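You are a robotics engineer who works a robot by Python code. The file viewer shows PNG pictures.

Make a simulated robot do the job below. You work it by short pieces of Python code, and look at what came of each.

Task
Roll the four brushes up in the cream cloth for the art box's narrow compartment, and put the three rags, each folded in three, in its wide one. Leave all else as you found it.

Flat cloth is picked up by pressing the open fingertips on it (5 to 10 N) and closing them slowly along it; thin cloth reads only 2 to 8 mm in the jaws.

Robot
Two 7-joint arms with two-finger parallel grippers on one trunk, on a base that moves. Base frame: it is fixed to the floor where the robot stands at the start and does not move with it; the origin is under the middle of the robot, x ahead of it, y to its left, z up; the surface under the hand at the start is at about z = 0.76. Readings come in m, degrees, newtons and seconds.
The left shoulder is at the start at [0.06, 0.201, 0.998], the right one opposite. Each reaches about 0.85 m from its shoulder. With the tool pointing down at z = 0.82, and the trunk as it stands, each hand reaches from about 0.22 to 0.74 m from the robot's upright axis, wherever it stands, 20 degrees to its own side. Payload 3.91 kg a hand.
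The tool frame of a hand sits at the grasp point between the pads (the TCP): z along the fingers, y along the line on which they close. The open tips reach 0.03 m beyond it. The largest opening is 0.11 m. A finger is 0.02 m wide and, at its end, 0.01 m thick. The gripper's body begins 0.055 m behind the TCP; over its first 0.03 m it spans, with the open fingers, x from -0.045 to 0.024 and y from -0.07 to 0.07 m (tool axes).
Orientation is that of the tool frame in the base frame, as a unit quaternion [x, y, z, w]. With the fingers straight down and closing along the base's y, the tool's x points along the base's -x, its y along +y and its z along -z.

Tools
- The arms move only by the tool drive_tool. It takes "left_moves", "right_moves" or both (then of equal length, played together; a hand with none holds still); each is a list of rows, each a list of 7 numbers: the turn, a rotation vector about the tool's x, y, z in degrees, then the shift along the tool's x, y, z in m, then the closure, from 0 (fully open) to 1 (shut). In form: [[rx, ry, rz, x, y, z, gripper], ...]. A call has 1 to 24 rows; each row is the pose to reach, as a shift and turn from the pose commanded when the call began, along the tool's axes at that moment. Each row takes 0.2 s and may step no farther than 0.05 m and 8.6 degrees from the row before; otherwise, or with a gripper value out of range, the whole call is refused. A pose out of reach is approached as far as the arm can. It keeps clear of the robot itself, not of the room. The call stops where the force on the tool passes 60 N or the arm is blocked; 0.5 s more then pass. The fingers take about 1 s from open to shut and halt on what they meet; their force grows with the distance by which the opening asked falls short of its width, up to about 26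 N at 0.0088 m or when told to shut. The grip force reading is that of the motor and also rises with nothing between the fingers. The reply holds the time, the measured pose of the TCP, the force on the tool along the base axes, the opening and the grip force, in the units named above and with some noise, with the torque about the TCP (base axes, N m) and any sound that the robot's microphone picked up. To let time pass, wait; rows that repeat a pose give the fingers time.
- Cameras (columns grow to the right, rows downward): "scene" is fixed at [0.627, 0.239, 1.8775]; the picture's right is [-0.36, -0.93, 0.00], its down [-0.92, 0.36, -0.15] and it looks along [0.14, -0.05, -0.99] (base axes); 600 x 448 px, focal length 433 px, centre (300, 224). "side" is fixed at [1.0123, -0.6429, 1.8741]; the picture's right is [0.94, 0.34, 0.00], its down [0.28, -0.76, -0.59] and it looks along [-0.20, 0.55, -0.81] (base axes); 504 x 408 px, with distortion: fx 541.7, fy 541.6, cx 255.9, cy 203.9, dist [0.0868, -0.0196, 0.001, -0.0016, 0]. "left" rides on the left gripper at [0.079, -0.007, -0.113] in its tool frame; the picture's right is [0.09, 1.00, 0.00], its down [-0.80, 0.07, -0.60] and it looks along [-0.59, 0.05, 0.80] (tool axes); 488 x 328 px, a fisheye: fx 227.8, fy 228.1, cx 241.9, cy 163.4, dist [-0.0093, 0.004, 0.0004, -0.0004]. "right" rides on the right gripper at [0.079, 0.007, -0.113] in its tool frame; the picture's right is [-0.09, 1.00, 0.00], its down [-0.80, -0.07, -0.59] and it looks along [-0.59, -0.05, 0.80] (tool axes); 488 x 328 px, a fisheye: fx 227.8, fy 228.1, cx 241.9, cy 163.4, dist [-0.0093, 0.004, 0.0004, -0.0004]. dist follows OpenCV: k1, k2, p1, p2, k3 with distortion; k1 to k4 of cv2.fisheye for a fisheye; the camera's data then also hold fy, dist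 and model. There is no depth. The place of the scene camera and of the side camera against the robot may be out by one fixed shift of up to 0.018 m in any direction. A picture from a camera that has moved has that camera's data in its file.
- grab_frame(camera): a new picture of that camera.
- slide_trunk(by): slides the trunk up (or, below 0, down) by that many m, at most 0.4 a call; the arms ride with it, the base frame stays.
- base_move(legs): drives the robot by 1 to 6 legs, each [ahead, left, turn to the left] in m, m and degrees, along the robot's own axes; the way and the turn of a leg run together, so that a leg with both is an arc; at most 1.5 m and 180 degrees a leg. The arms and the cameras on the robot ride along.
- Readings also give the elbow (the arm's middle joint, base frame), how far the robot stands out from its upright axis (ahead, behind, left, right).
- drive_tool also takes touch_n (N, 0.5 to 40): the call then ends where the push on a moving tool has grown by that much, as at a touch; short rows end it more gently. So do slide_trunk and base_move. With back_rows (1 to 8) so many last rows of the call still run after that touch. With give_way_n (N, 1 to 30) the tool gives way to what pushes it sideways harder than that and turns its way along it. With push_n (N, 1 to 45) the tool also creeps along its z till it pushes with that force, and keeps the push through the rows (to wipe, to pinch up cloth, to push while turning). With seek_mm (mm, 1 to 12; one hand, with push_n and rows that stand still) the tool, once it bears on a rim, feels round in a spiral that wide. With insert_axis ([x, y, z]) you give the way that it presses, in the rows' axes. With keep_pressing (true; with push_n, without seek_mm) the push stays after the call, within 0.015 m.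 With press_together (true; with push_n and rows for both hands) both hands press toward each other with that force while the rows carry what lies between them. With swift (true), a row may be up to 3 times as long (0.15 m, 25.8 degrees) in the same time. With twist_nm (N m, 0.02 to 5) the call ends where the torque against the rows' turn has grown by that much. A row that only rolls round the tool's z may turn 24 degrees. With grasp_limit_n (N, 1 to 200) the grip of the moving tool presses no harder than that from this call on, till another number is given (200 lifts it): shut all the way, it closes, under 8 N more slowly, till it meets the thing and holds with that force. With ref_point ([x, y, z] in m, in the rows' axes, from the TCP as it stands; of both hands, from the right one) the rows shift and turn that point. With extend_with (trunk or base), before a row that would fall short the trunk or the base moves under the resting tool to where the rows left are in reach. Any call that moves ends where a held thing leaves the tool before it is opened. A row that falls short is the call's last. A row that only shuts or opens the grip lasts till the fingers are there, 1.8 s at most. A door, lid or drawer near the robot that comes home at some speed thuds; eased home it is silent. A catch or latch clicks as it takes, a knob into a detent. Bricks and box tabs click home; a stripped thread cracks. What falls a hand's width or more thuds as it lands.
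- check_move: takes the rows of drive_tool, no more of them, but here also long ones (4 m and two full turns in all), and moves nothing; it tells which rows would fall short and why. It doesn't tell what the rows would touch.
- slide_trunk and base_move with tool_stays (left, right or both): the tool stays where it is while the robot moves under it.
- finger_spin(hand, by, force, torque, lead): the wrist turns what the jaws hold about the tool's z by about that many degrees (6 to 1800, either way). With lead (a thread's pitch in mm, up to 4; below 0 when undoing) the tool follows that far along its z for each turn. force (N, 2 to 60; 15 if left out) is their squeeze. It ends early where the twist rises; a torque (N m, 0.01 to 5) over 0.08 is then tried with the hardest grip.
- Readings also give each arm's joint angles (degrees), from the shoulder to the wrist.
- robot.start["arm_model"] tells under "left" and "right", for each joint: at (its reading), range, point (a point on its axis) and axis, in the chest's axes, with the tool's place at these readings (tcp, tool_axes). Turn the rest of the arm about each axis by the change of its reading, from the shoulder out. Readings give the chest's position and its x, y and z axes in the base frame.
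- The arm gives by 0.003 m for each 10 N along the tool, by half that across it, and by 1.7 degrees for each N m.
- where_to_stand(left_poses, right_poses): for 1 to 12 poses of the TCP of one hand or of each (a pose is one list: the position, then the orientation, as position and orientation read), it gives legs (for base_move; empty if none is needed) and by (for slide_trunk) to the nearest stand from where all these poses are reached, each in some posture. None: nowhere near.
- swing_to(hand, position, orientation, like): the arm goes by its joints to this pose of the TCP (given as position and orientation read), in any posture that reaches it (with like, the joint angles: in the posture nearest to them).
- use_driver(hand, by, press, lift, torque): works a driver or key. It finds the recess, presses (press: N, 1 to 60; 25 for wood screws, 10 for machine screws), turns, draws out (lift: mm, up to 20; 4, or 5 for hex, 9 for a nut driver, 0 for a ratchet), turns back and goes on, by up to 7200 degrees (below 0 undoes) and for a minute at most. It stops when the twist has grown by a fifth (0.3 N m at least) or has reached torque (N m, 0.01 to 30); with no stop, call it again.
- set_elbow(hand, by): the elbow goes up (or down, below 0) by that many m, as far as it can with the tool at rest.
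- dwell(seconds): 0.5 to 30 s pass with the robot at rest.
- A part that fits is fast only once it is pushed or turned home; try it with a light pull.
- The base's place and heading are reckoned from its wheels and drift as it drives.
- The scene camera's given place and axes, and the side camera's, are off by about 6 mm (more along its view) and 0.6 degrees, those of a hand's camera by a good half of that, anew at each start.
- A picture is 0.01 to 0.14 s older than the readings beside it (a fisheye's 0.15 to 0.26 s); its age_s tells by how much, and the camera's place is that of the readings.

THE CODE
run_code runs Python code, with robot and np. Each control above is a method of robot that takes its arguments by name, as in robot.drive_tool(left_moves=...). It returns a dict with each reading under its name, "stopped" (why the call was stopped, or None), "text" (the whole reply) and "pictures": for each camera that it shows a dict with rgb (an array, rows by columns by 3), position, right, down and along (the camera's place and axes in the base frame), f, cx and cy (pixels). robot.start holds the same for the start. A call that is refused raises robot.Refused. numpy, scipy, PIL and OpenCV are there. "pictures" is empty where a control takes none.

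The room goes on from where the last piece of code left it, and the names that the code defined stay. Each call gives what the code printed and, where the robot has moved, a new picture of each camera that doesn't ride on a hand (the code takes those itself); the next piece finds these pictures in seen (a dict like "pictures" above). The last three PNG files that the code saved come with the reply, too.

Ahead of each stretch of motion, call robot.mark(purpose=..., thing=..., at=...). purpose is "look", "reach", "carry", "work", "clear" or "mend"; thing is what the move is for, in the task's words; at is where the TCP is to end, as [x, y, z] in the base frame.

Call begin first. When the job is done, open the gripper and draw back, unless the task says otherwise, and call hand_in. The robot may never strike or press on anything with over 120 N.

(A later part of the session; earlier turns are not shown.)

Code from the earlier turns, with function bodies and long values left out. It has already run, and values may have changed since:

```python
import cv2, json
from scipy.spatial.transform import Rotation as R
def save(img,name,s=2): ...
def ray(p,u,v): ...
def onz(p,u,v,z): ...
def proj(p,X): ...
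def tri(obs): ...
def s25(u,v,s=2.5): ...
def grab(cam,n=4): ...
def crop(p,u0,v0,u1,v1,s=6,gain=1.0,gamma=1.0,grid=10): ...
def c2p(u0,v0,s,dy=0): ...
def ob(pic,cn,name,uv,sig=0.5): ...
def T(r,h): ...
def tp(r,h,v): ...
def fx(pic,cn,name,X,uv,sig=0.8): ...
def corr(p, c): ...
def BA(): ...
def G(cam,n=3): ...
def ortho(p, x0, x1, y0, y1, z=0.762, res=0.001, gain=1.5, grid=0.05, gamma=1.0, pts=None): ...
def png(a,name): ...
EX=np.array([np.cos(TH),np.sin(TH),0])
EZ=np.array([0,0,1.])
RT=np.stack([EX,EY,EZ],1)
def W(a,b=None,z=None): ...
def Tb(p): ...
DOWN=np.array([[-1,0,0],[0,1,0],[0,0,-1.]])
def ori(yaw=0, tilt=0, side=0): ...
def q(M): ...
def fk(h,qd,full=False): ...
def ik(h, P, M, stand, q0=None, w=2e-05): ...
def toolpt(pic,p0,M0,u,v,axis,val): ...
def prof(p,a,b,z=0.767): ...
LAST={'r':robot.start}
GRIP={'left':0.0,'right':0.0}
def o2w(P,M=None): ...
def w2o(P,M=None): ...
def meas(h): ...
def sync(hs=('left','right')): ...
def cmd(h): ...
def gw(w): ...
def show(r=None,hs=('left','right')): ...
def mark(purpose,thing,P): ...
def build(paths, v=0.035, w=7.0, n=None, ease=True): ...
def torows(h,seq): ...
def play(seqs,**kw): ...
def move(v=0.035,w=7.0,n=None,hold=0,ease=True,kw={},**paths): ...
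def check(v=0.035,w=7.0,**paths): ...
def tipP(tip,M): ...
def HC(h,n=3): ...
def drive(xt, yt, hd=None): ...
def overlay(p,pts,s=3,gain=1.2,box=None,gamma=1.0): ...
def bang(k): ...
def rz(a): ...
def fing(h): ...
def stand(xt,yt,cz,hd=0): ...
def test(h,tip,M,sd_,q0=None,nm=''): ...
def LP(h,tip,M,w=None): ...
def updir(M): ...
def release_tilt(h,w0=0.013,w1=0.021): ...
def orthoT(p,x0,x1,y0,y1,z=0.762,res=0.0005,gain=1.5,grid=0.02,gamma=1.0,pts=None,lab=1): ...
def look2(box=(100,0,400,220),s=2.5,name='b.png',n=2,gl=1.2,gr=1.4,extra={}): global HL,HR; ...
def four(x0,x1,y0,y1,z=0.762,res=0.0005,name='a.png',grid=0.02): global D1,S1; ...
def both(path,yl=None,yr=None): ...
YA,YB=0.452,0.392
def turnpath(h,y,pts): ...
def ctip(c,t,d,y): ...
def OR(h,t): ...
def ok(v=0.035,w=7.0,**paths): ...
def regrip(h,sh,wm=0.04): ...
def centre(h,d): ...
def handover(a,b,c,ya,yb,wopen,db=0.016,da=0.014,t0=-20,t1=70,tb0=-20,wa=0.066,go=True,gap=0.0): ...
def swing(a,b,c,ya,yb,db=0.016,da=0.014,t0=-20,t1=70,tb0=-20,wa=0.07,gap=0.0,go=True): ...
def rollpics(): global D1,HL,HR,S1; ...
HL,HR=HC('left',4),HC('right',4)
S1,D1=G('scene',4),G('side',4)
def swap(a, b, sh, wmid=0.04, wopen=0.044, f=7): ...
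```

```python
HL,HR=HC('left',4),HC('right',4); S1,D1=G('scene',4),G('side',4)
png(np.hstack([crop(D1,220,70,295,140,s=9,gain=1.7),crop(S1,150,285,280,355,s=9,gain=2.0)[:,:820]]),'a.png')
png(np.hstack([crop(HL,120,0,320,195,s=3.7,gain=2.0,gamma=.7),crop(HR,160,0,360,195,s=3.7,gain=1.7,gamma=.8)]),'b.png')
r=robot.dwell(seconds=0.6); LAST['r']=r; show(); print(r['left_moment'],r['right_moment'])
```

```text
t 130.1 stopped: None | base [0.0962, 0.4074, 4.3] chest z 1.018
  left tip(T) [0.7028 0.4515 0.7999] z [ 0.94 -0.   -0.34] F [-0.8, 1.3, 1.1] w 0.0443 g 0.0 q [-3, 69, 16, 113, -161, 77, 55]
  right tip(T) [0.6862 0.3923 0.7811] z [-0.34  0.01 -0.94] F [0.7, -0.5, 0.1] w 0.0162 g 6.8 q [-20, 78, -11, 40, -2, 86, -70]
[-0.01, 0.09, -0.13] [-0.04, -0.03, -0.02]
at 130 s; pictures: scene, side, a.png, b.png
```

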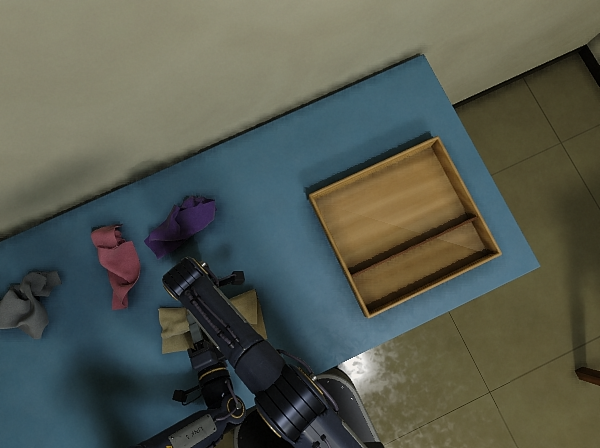

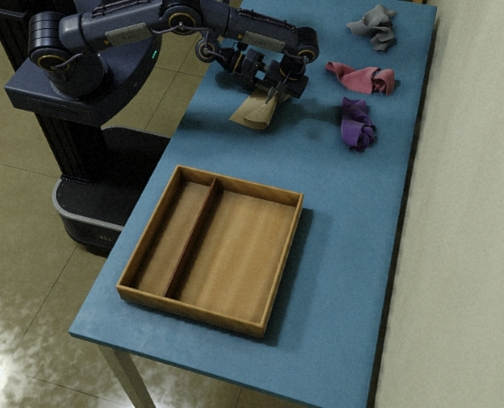

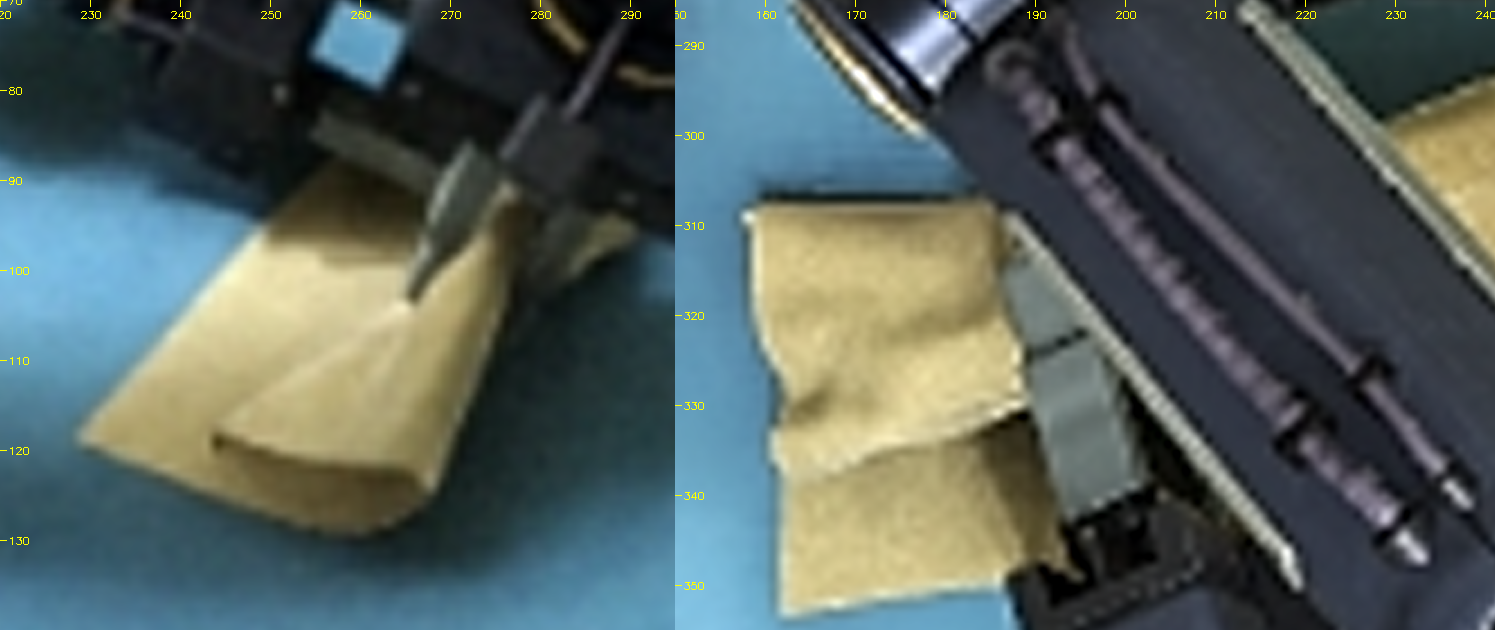

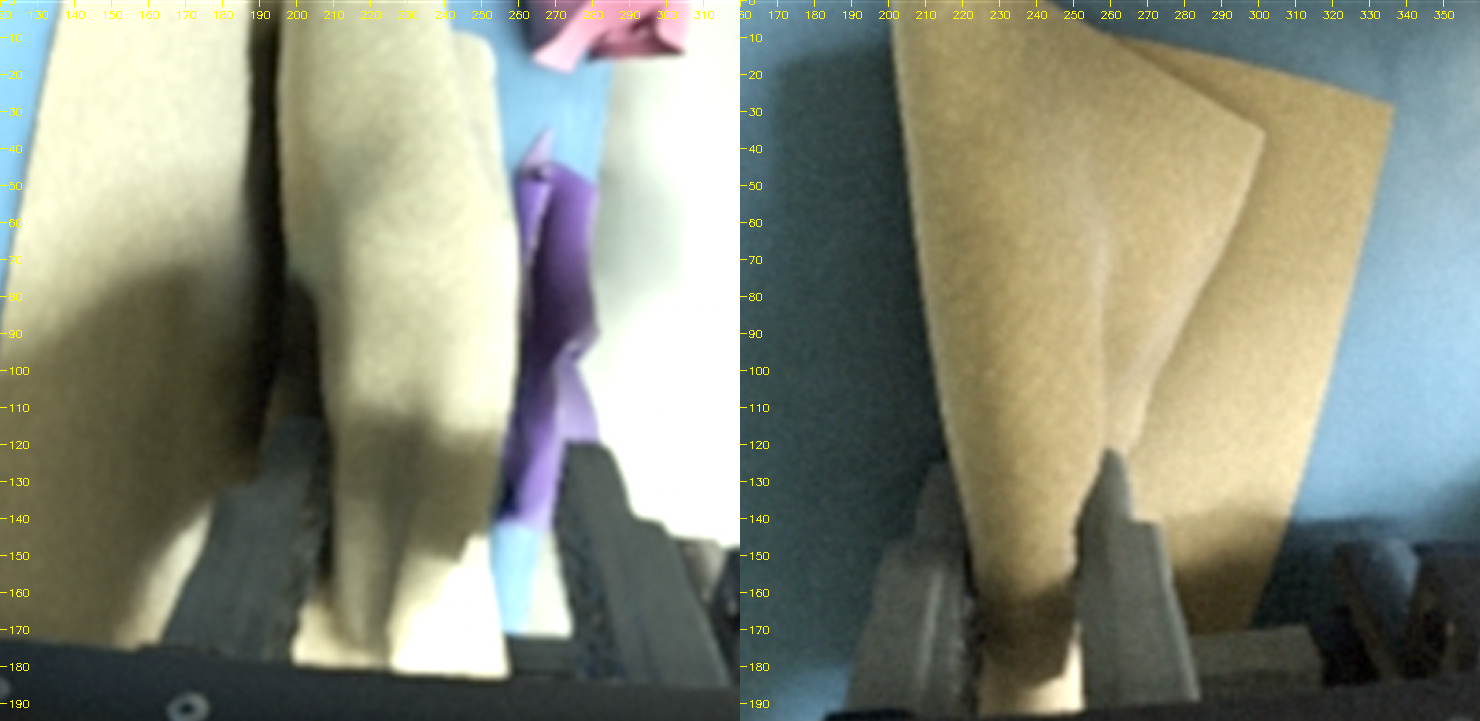

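```python
sync(); P,M=cmd('left')
ML_=rz(-8)@ori(-90,0,-50)
pa=dict(left=[(P-0.045*M[:,2]+0.003*EZ,M,None),LP('left',(0.67,0.55,0.845),ori(-90,40,-15),0.07),LP('left',(0.705,0.605,0.805),ML_,0.085)])
mark('look','brushes in the cream cloth',pa['left'][-1][0])
if ok(**pa,v=[0.02,0.035,0.03]): move(**pa,v=[0.02,0.035,0.03]); show()
HL=HC('left',6); png(crop(HL,170,60,320,180,s=9,gain=1.6,gamma=.7),'a.png'); png(overlay(HL,{},s=2.5),'b.png')
```

```text
17 rows: every row is in reach
t 134.1 stopped: None | base [0.0962, 0.4074, 4.3] chest z 1.018
  left tip(T) [0.7048 0.6057 0.806 ] z [-0.11 -0.76 -0.65] F [0.1, 0.8, -0.1] w 0.084 g 0.0 q [14, 64, -11, 55, -145, -82, 51]
  right tip(T) [0.6856 0.3925 0.7812] z [-0.34  0.   -0.94] F [-0.2, 0.2, 0.3] w 0.0162 g 5.3 q [-20, 78, -11, 41, -2, 86, -70]
  > left joints allow a turn about the tool's z of: [230.0, -130.0]
at 134 s; pictures: scene, side, a.png, b.png
```

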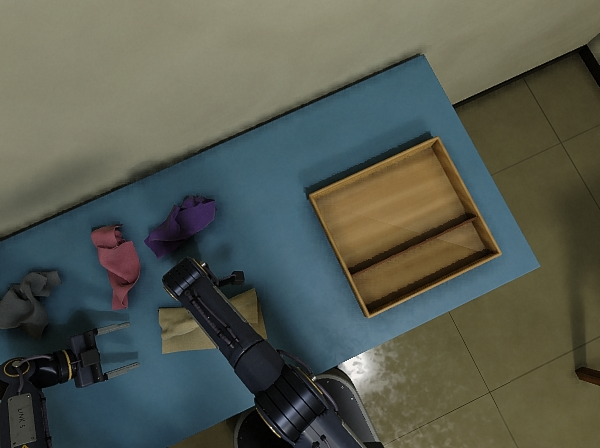

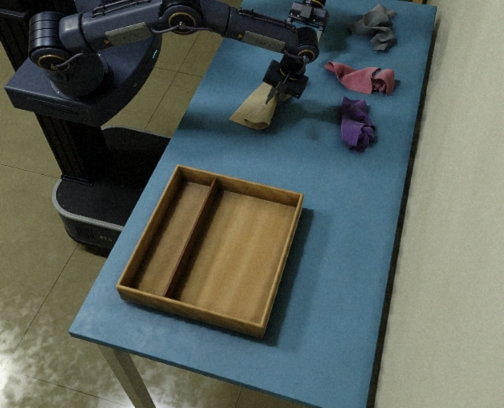

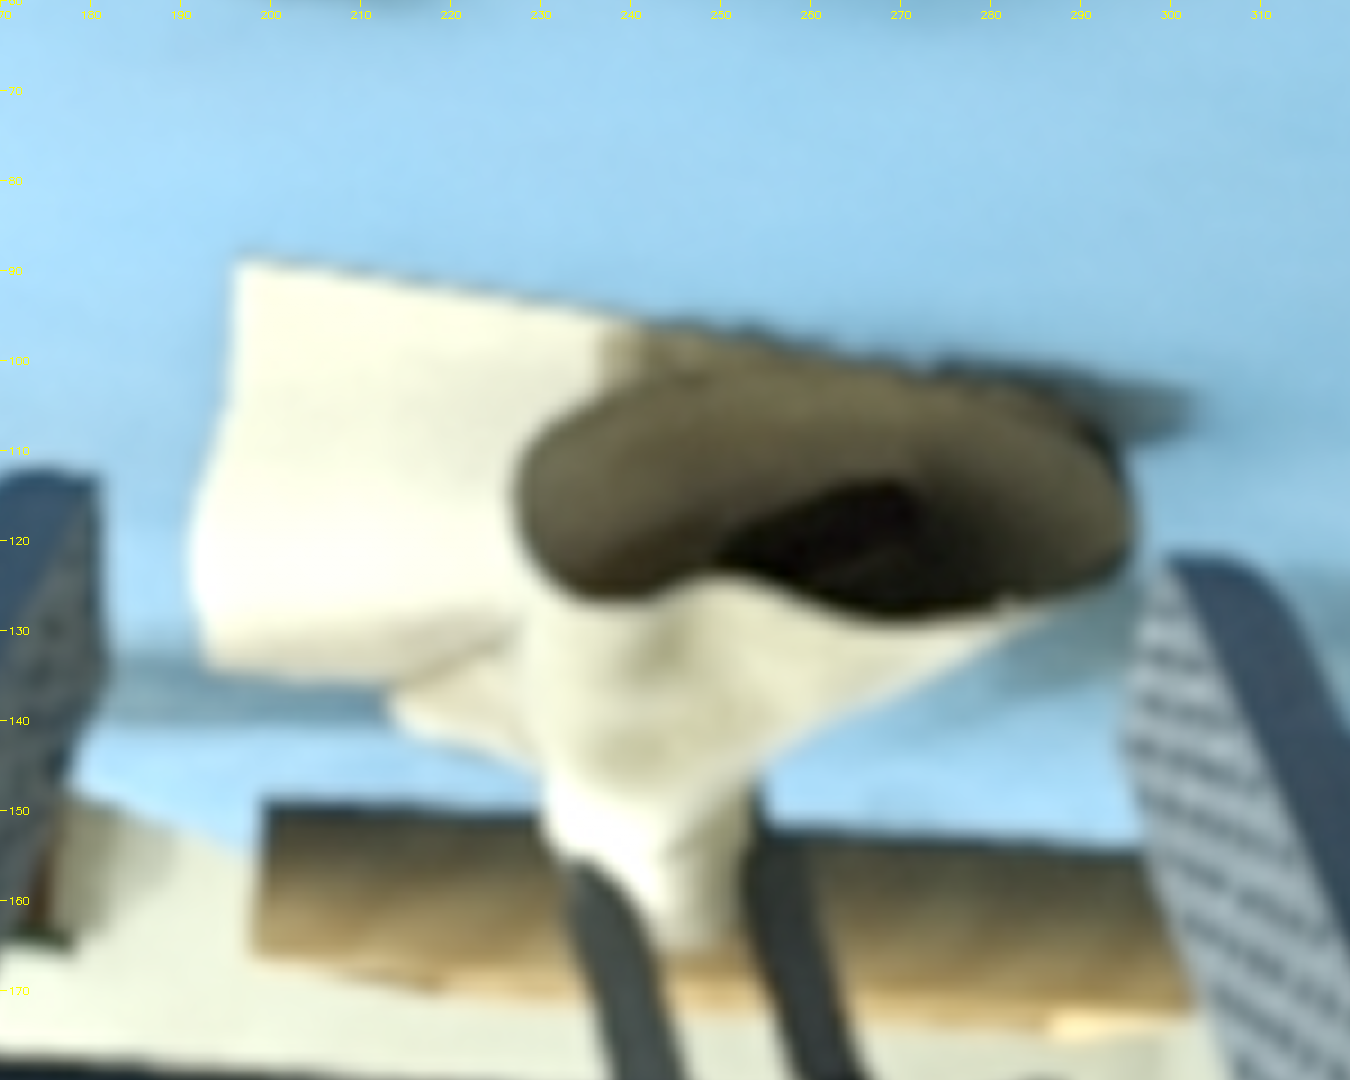

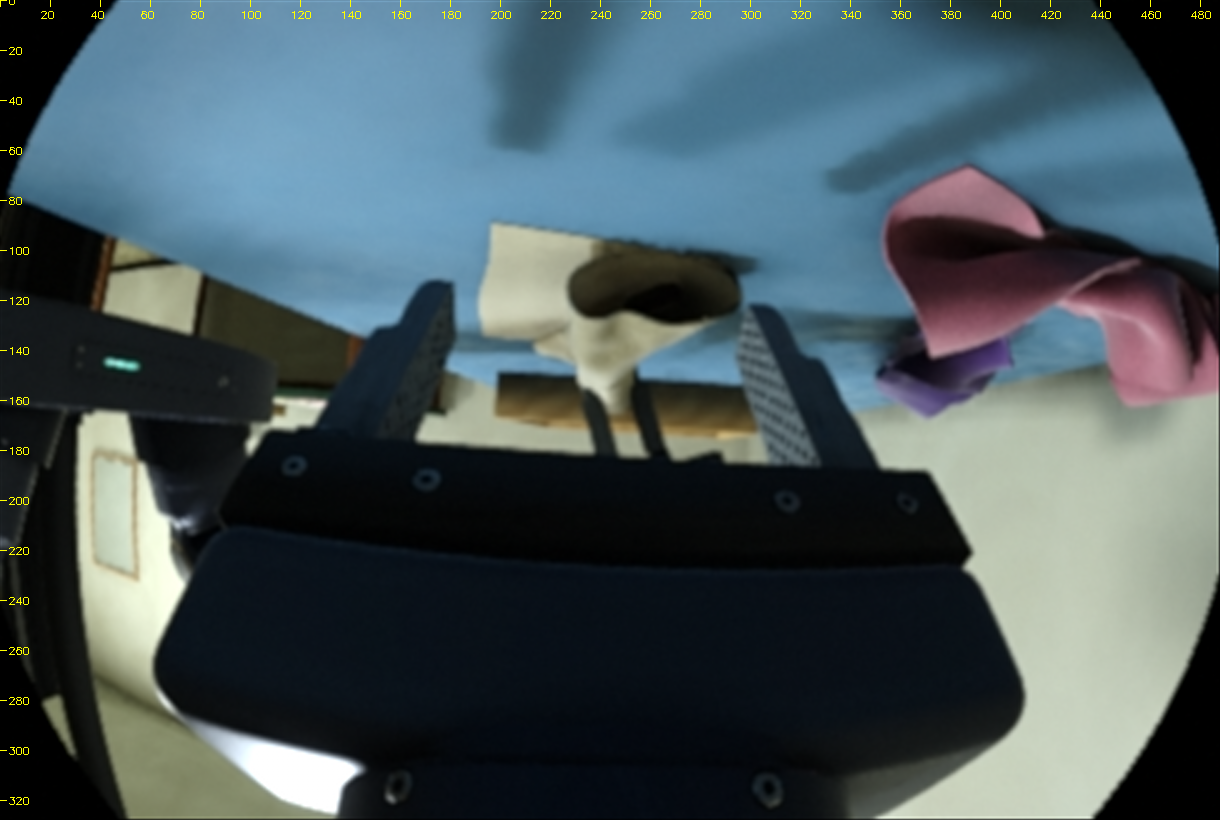

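```python
HL=HC('left',20)
a=crop(HL,215,88,305,140,s=12,gain=2.5,gamma=.8,grid=0)[::-1,::-1]; b=crop(HL,215,88,305,140,s=12,gain=9,gamma=1,grid=0)[::-1,::-1]
png(np.vstack([a,b]).copy(),'a.png')
```

```text
at 134 s; pictures: a.png
```

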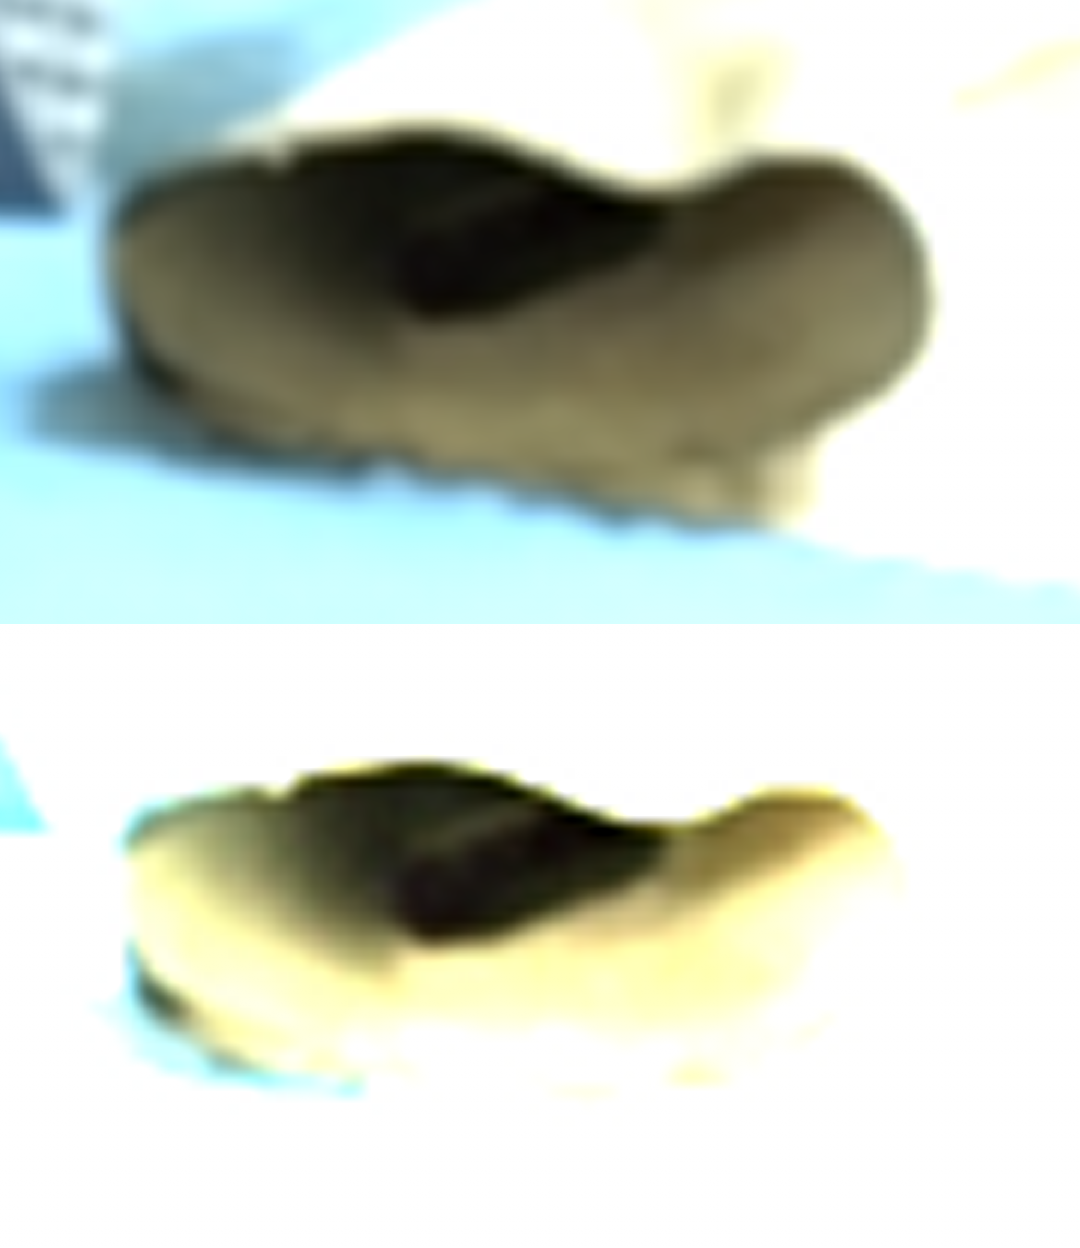

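```python
sync()
pa=dict(right=turnpath('right',YB,[(0.688,0.780,5),(0.694,0.782,35),(0.704,0.7865,65)]))
mark('work','brushes in the cream cloth',pa['right'][-1][0])
if ok(**pa,v=0.012,w=6): move(**pa,v=0.012,w=6); show()
def endview(n=6,name='a.png',box=(185,75,315,165)):
    global HL
    HL=HC('left',n); png(crop(HL,*box,s=9,gain=1.5,gamma=.65,grid=0)[::-1,::-1].copy(),name)
endview()
S1,D1=G('scene',2),G('side',2)
png(np.hstack([orthoT(S1,0.54,0.78,0.24,0.60,z=0.78,gain=1.6)[:480],cv2.resize(crop(D1,205,50,315,145,s=5,gain=1.3),(556,480))]),'b.png')
```

```text
16 rows: every row is in reach
t 138.0 stopped: None | base [0.0963, 0.4074, 4.3] chest z 1.0184
  left tip(T) [0.7047 0.6057 0.8058] z [-0.11 -0.76 -0.65] F [0.0, 0.8, -0.2] w 0.084 g 0.0 q [14, 64, -11, 55, -145, -82, 52]
  right tip(T) [0.7035 0.3927 0.7894] z [ 0.91  0.   -0.42] F [-1.9, 0.2, 4.0] w 0.0143 g 6.8 q [-73, 98, -58, 108, 19, -30, -37]
  > right joints allow a turn about the tool's z of: [360.0, 0.0]
at 138 s; pictures: scene, side, a.png, b.png
```

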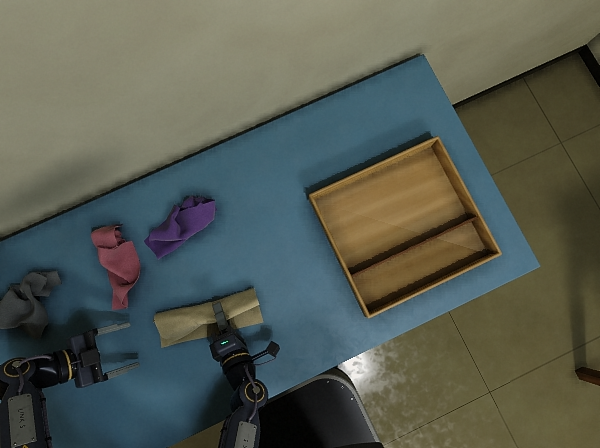

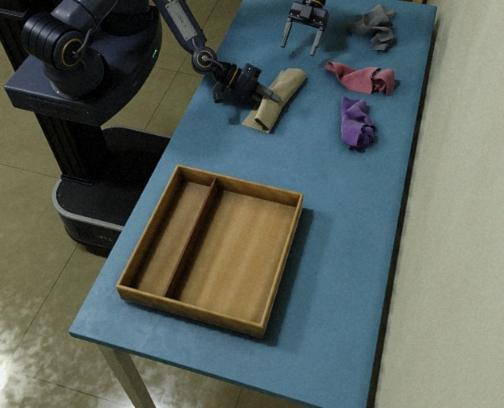

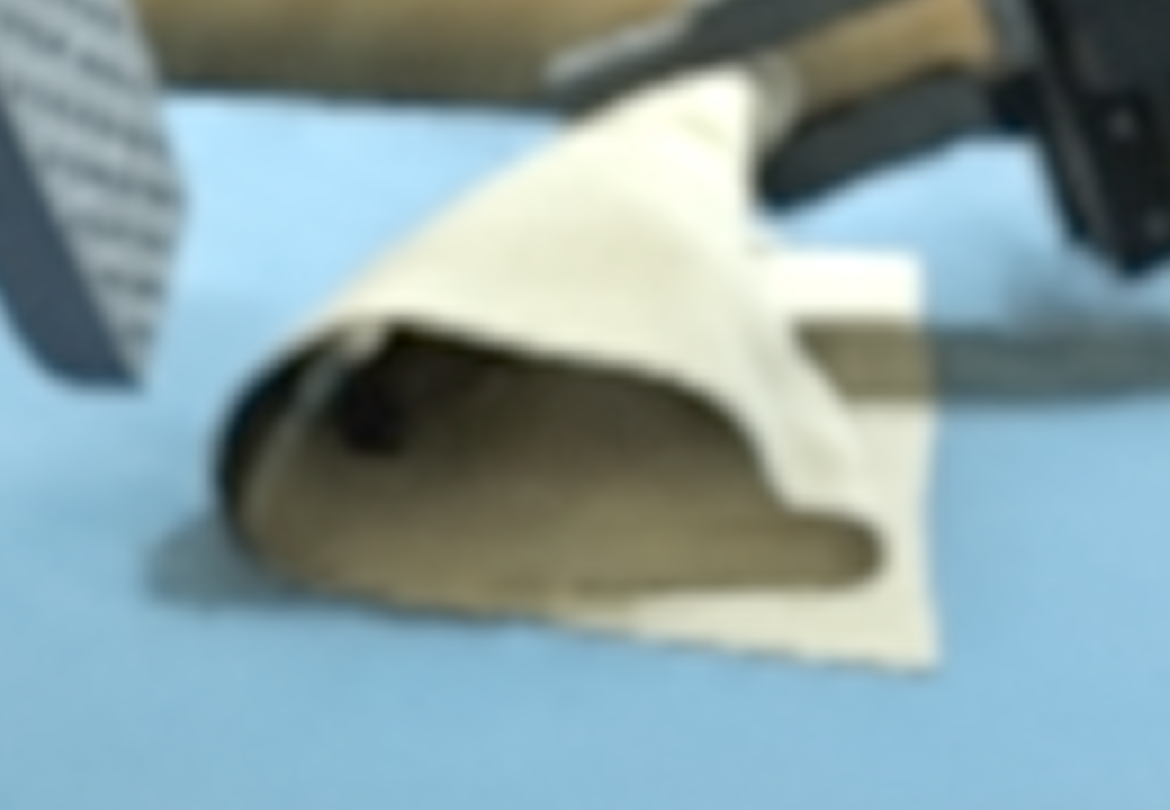

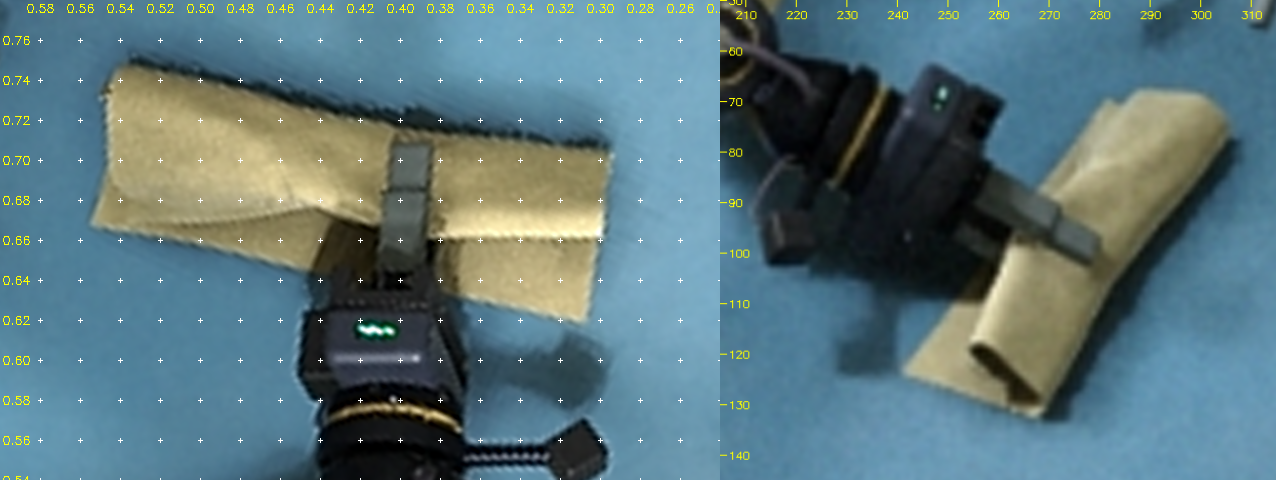

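```python
sync(); P,M=cmd('right'); P1=P+updir(M)*0.0085+0.002*EZ
mark('clear','brushes in the cream cloth',P1-0.05*M[:,2])
GRIP['right']=gw(0.0143)
move(right=[(P1,M,0.03)],n=2,hold=1)
pa=dict(right=[(P1-0.05*M[:,2],M,None),LP('right',(0.66,0.37,0.835),ori(90,35),0.06),LP('right',(0.688,0.362,0.825),ori(90,0),0.085)])
if ok(**pa,v=[0.018,0.03,0.03]): move(**pa,v=[0.018,0.03,0.03]); show()
endview()
S1,D1,HR=G('scene',2),G('side',2),HC('right',2)
png(np.hstack([orthoT(S1,0.54,0.78,0.24,0.60,z=0.775,gain=1.6)[:480],orthoT(HR,0.54,0.78,0.24,0.60,z=0.775,gain=1.3)[:480]]),'b.png')
png(crop(D1,225,55,315,145,s=8,gain=1.4),'c.png')
```

```text
14 rows: every row is in reach
t 142.0 stopped: None | base [0.0962, 0.4074, 4.3] chest z 1.0185
  left tip(T) [0.7049 0.6055 0.8058] z [-0.11 -0.76 -0.65] F [0.0, 0.8, 0.0] w 0.084 g 0.1 q [14, 64, -11, 55, -145, -82, 51]
  right tip(T) [0.6881 0.3613 0.8221] z [-0.01  0.   -1.  ] F [-0.3, 0.2, 0.0] w 0.0853 g 0.0 q [-26, 59, -15, 71, -8, 57, -68]
  > right joints allow a turn about the tool's z of: [280.0, -120.0]
at 142 s; pictures: scene, side, a.png, b.png, c.png
```

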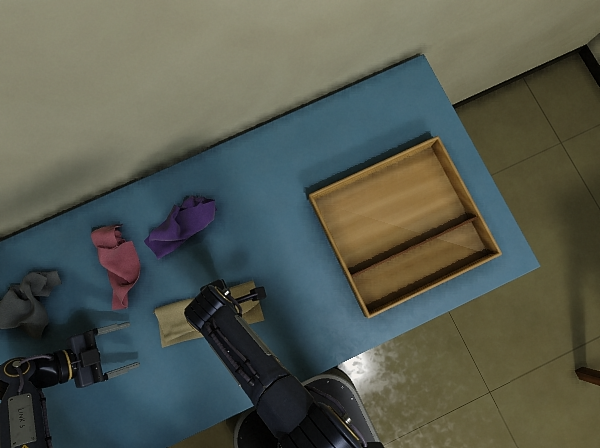

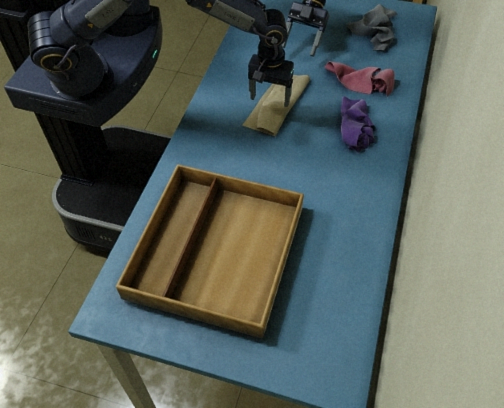

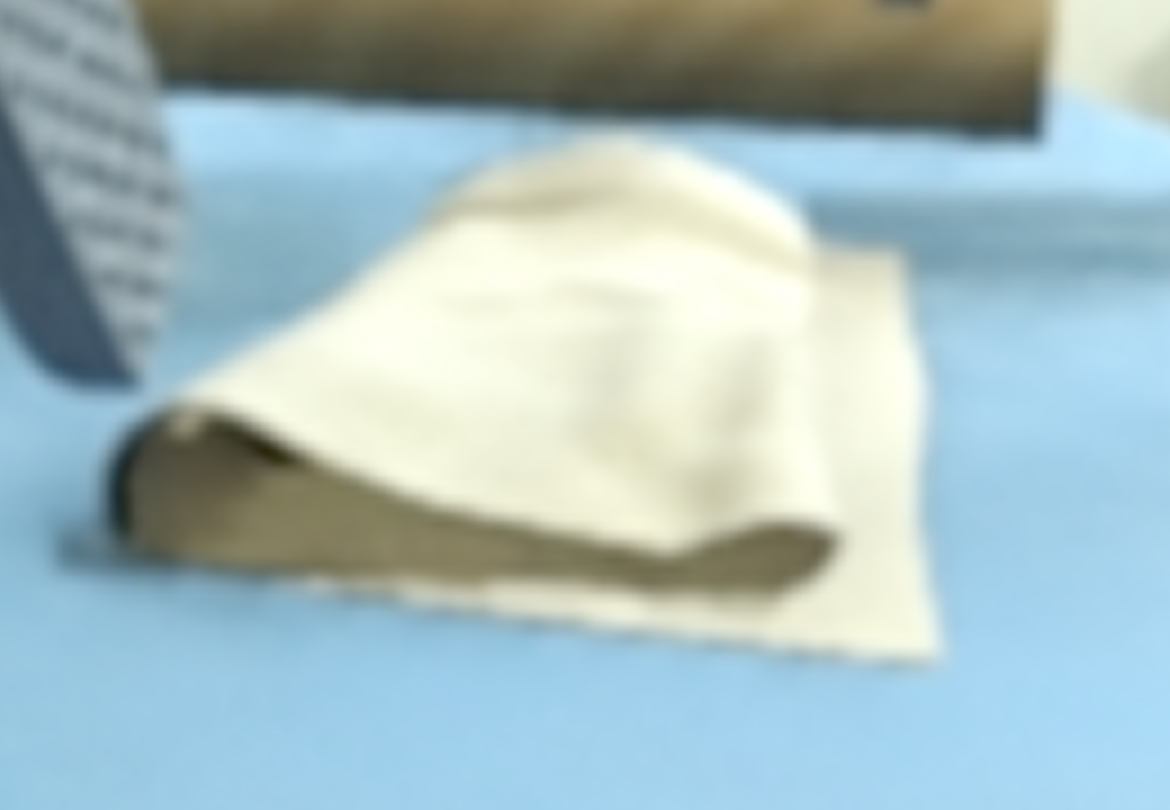

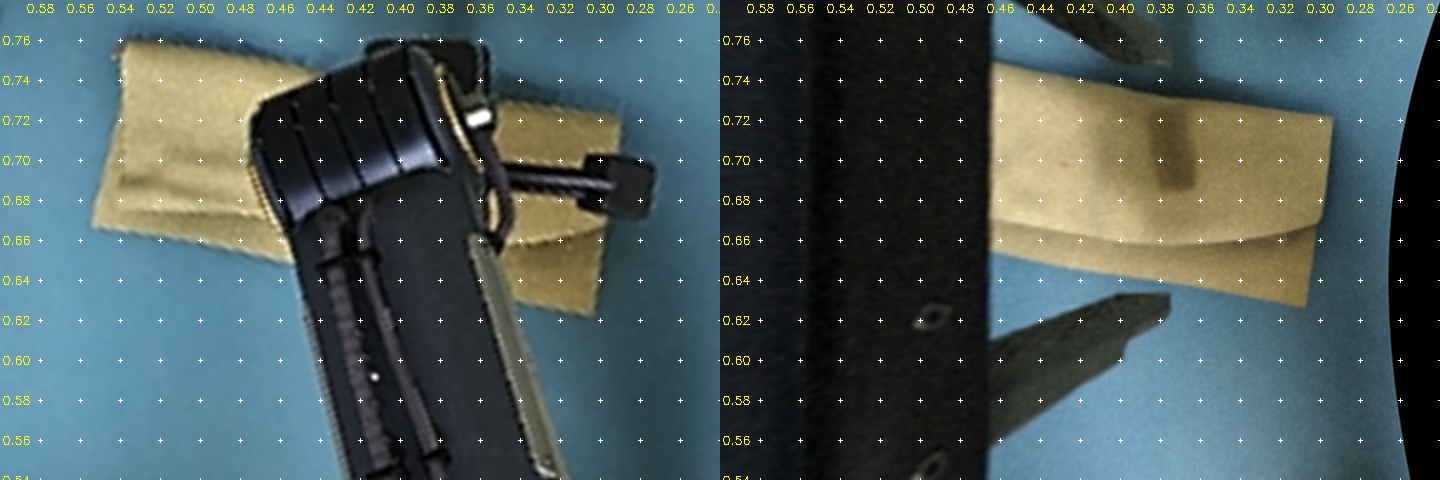

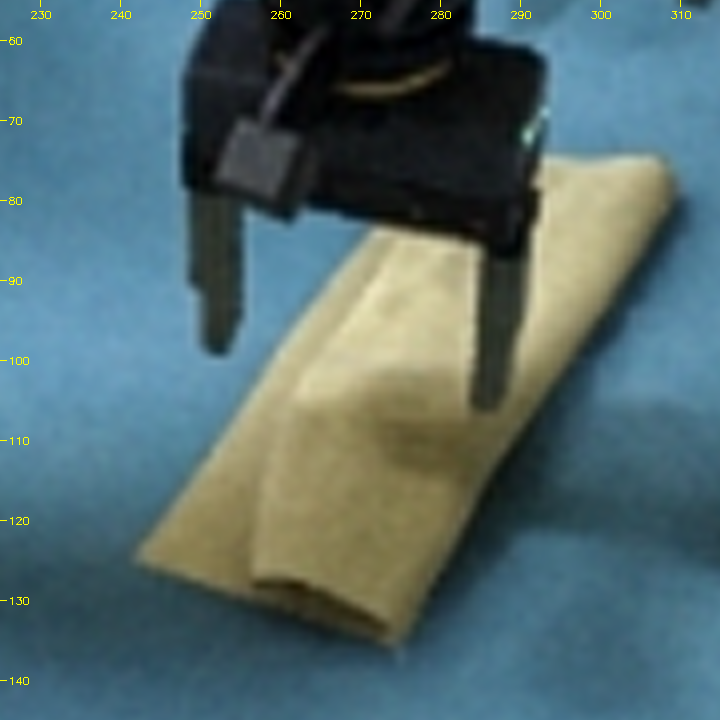

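```python
def ori2(yaw=0,tilt=0,side=0):
    return RT@R.from_euler('y',-tilt,degrees=True).as_matrix()@R.from_euler('x',side,degrees=True).as_matrix()@R.from_euler('z',yaw,degrees=True).as_matrix()@DOWN
def OS(h,t,s=5): return ori2(-90,t,-s) if h=='left' else ori2(90,t,s)
sync()
YA,YB=0.488,0.378
pa=dict(left=[LP('left',(0.708,0.56,0.825),ori2(-90,0,-25),0.10),LP('left',(0.712,YA,0.81),OS('left',-2),0.10),LP('left',(0.712,YA,0.7672),OS('left',-2),0.10)],
        right=[LP('right',(0.692,0.368,0.82),OS('right',0,2),0.088),LP('right',(0.694,YB,0.81),OS('right',-2),0.088),LP('right',(0.694,YB,0.7672),OS('right',-2),0.088)])
mark('mend','brushes in the cream cloth',pa['right'][-1][0])
if ok(**pa,v=[0.03,0.03,0.014]): move(**pa,v=[0.03,0.03,0.014]); show()
look2(box=(120,0,400,220),s=2.6)
```

```text
11 rows: every row is in reach
t 144.5 stopped: None | base [0.0962, 0.4074, 4.3] chest z 1.0181
  left tip(T) [0.7117 0.4878 0.7672] z [-0.04 -0.09 -1.  ] F [-0.4, 0.1, 0.2] w 0.0991 g 0.1 q [-34, 75, -52, 66, -140, -62, 79]
  right tip(T) [0.6937 0.377  0.7669] z [-0.04  0.09 -1.  ] F [-0.3, 0.1, 0.2] w 0.0883 g 0.0 q [-21, 65, -11, 68, -5, 53, -70]
  > left joints allow a turn about the tool's z of: [260.0, -100.0]
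  > right joints allow a turn about the tool's z of: [130.0, -120.0]
at 145 s; pictures: scene, side, b.png
```

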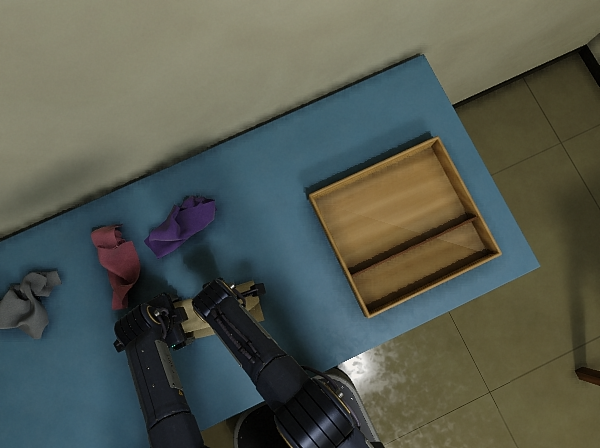

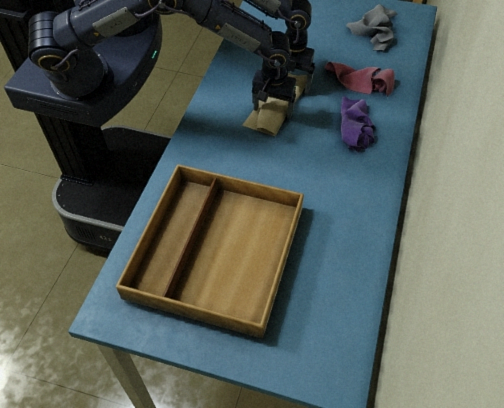

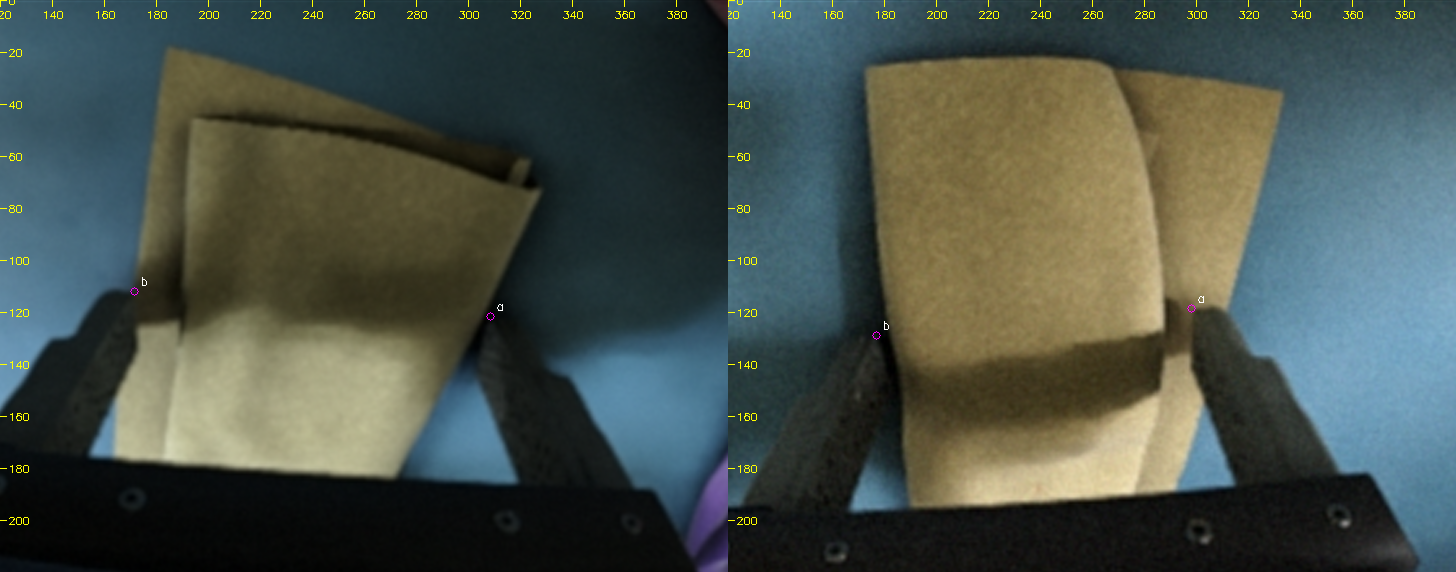

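```python
sync()
pa=dict(left=[LP('left',(0.680,YA,0.7663),OS('left',-2),0.035)],right=[LP('right',(0.680,YB,0.7663),OS('right',-2),0.035)])
mark('work','brushes in the cream cloth',pa['right'][-1][0])
move(**pa,n=14,hold=2,ease=False,kw=dict(grasp_limit_n=8)); show()
look2(box=(120,0,400,220),s=2.6)
S1,D1=G('scene',2),G('side',2)
png(np.hstack([orthoT(S1,0.54,0.78,0.24,0.60,z=0.775,gain=1.6)[:480],cv2.resize(crop(D1,215,50,325,145,s=5,gain=1.3),(556,480))]),'a.png')
```

```text
t 148.3 stopped: None | base [0.0962, 0.4074, 4.3] chest z 1.0181
  left tip(T) [0.6802 0.4876 0.7666] z [-0.03 -0.09 -1.  ] F [0.1, 0.1, 0.0] w 0.0486 g 0.9 q [-37, 72, -52, 76, -138, -57, 75]
  right tip(T) [0.6802 0.3779 0.7661] z [-0.04  0.09 -1.  ] F [-0.1, 0.2, 0.4] w 0.0359 g 0.9 q [-22, 64, -11, 72, -5, 51, -70]
  > left joints allow a turn about the tool's z of: [260.0, -110.0]
  > right joints allow a turn about the tool's z of: [110.0, -130.0]
at 149 s; pictures: scene, side, b.png, a.png
```

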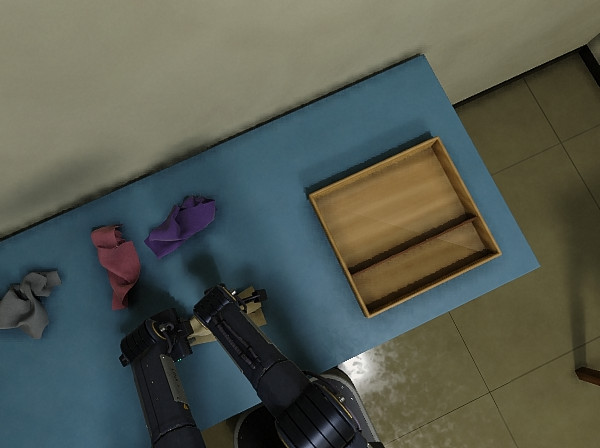

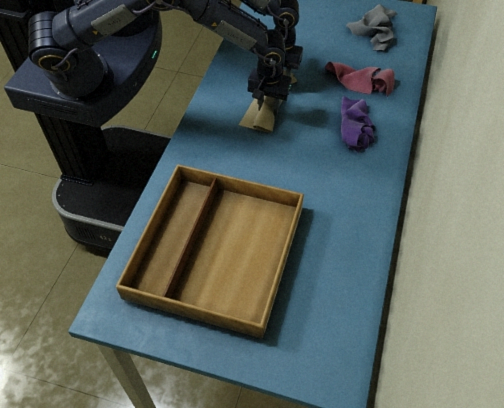

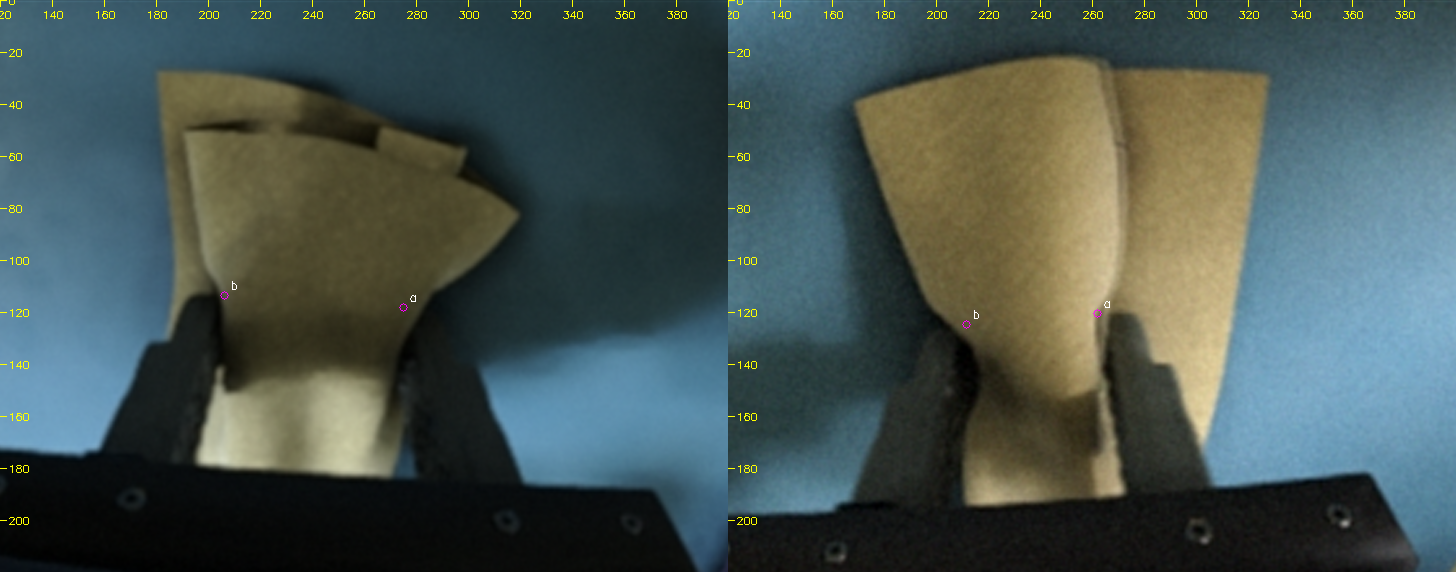

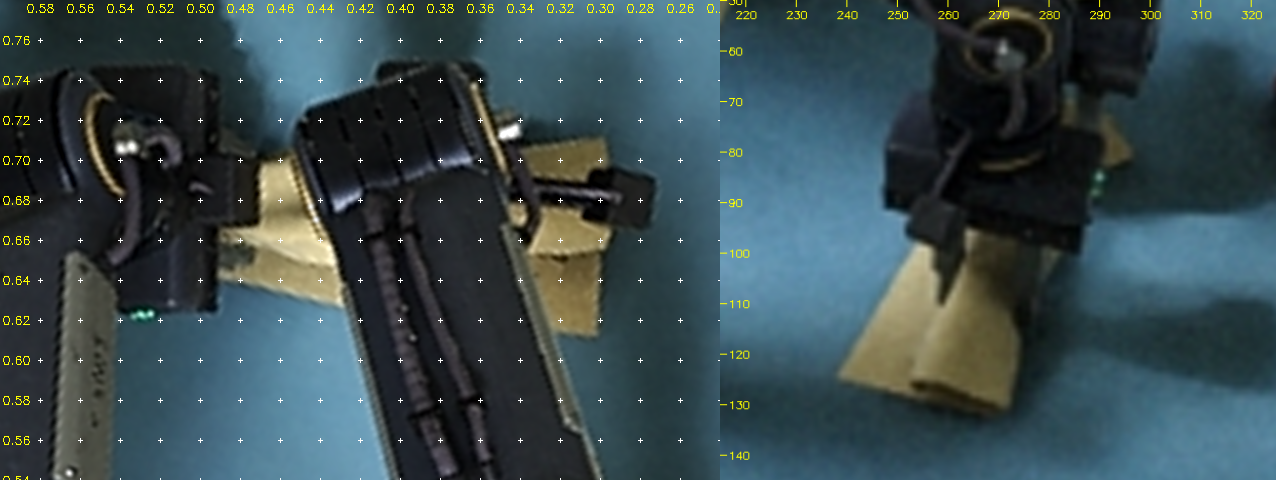

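```python
move(left=[(None,None,0.032)],right=[(None,None,0.031)],n=1,hold=4,kw=dict(grasp_limit_n=10)); show()
look2(box=(120,0,400,220),s=2.6)
```

```text
t 151.8 stopped: None | base [0.0962, 0.4074, 4.3] chest z 1.0181
  left tip(T) [0.68   0.4881 0.7659] z [-0.03 -0.09 -1.  ] F [0.1, 0.1, 0.9] w 0.0319 g 0.8 q [-37, 72, -52, 76, -138, -57, 75]
  right tip(T) [0.6809 0.3785 0.7662] z [-0.04  0.08 -1.  ] F [0.0, 0.4, 0.2] w 0.0305 g 0.7 q [-22, 64, -11, 72, -5, 51, -70]
  > left joints allow a turn about the tool's z of: [260.0, -110.0]
  > right joints allow a turn about the tool's z of: [110.0, -130.0]
at 152 s; pictures: scene, side, b.png
```

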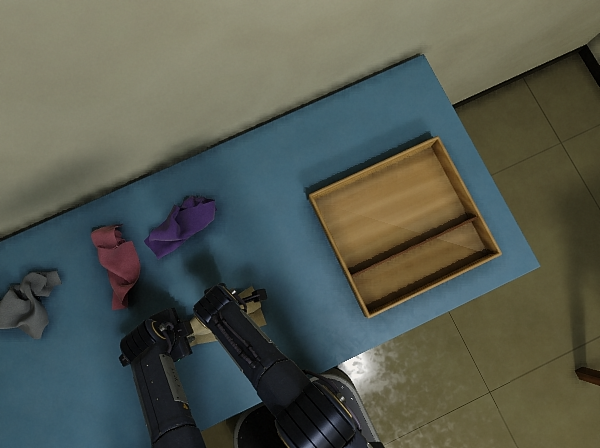

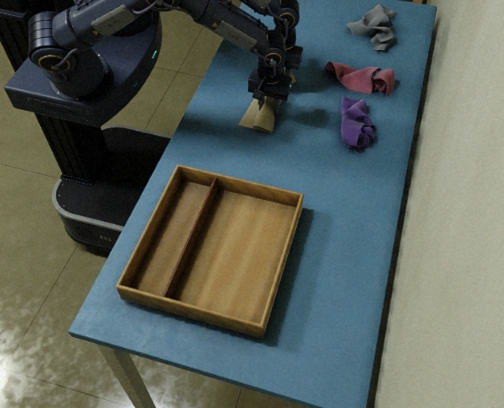

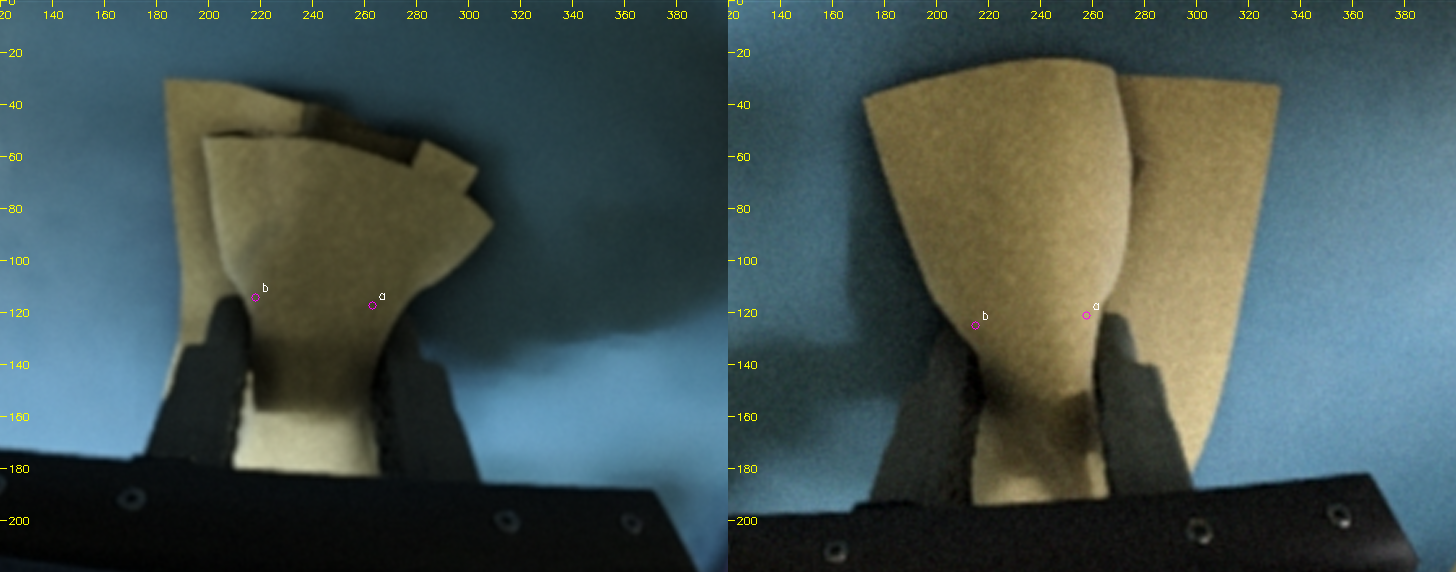

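```python
move(left=[(None,None,0.0225)],right=[(None,None,0.0225)],n=1,hold=4,kw=dict(grasp_limit_n=10)); show()
look2(box=(120,0,400,220),s=2.6)
def both2(path): return dict(left=[LP('left',(x,YA,z),OS('left',t)) for x,z,t in path],right=[LP('right',(x,YB,z),OS('right',t)) for x,z,t in path])
sync()
ok(**both2([(0.683,0.774,15),(0.690,0.781,35),(0.700,0.787,55)]),v=0.012,w=5)
```

```text
t 153.6 stopped: None | base [0.0962, 0.4074, 4.3] chest z 1.0181
  left tip(T) [0.68   0.4886 0.7666] z [-0.03 -0.09 -1.  ] F [0.7, 0.4, 2.2] w 0.0273 g 9.9 q [-37, 72, -52, 76, -138, -57, 75]
  right tip(T) [0.6803 0.3787 0.7666] z [-0.04  0.08 -1.  ] F [-0.5, -0.5, 2.3] w 0.0278 g 9.2 q [-22, 64, -11, 72, -5, 51, -70]
  > left joints allow a turn about the tool's z of: [260.0, -110.0]
  > right joints allow a turn about the tool's z of: [110.0, -130.0]
13 rows: every row is in reach
at 154 s; pictures: scene, side, b.png
```

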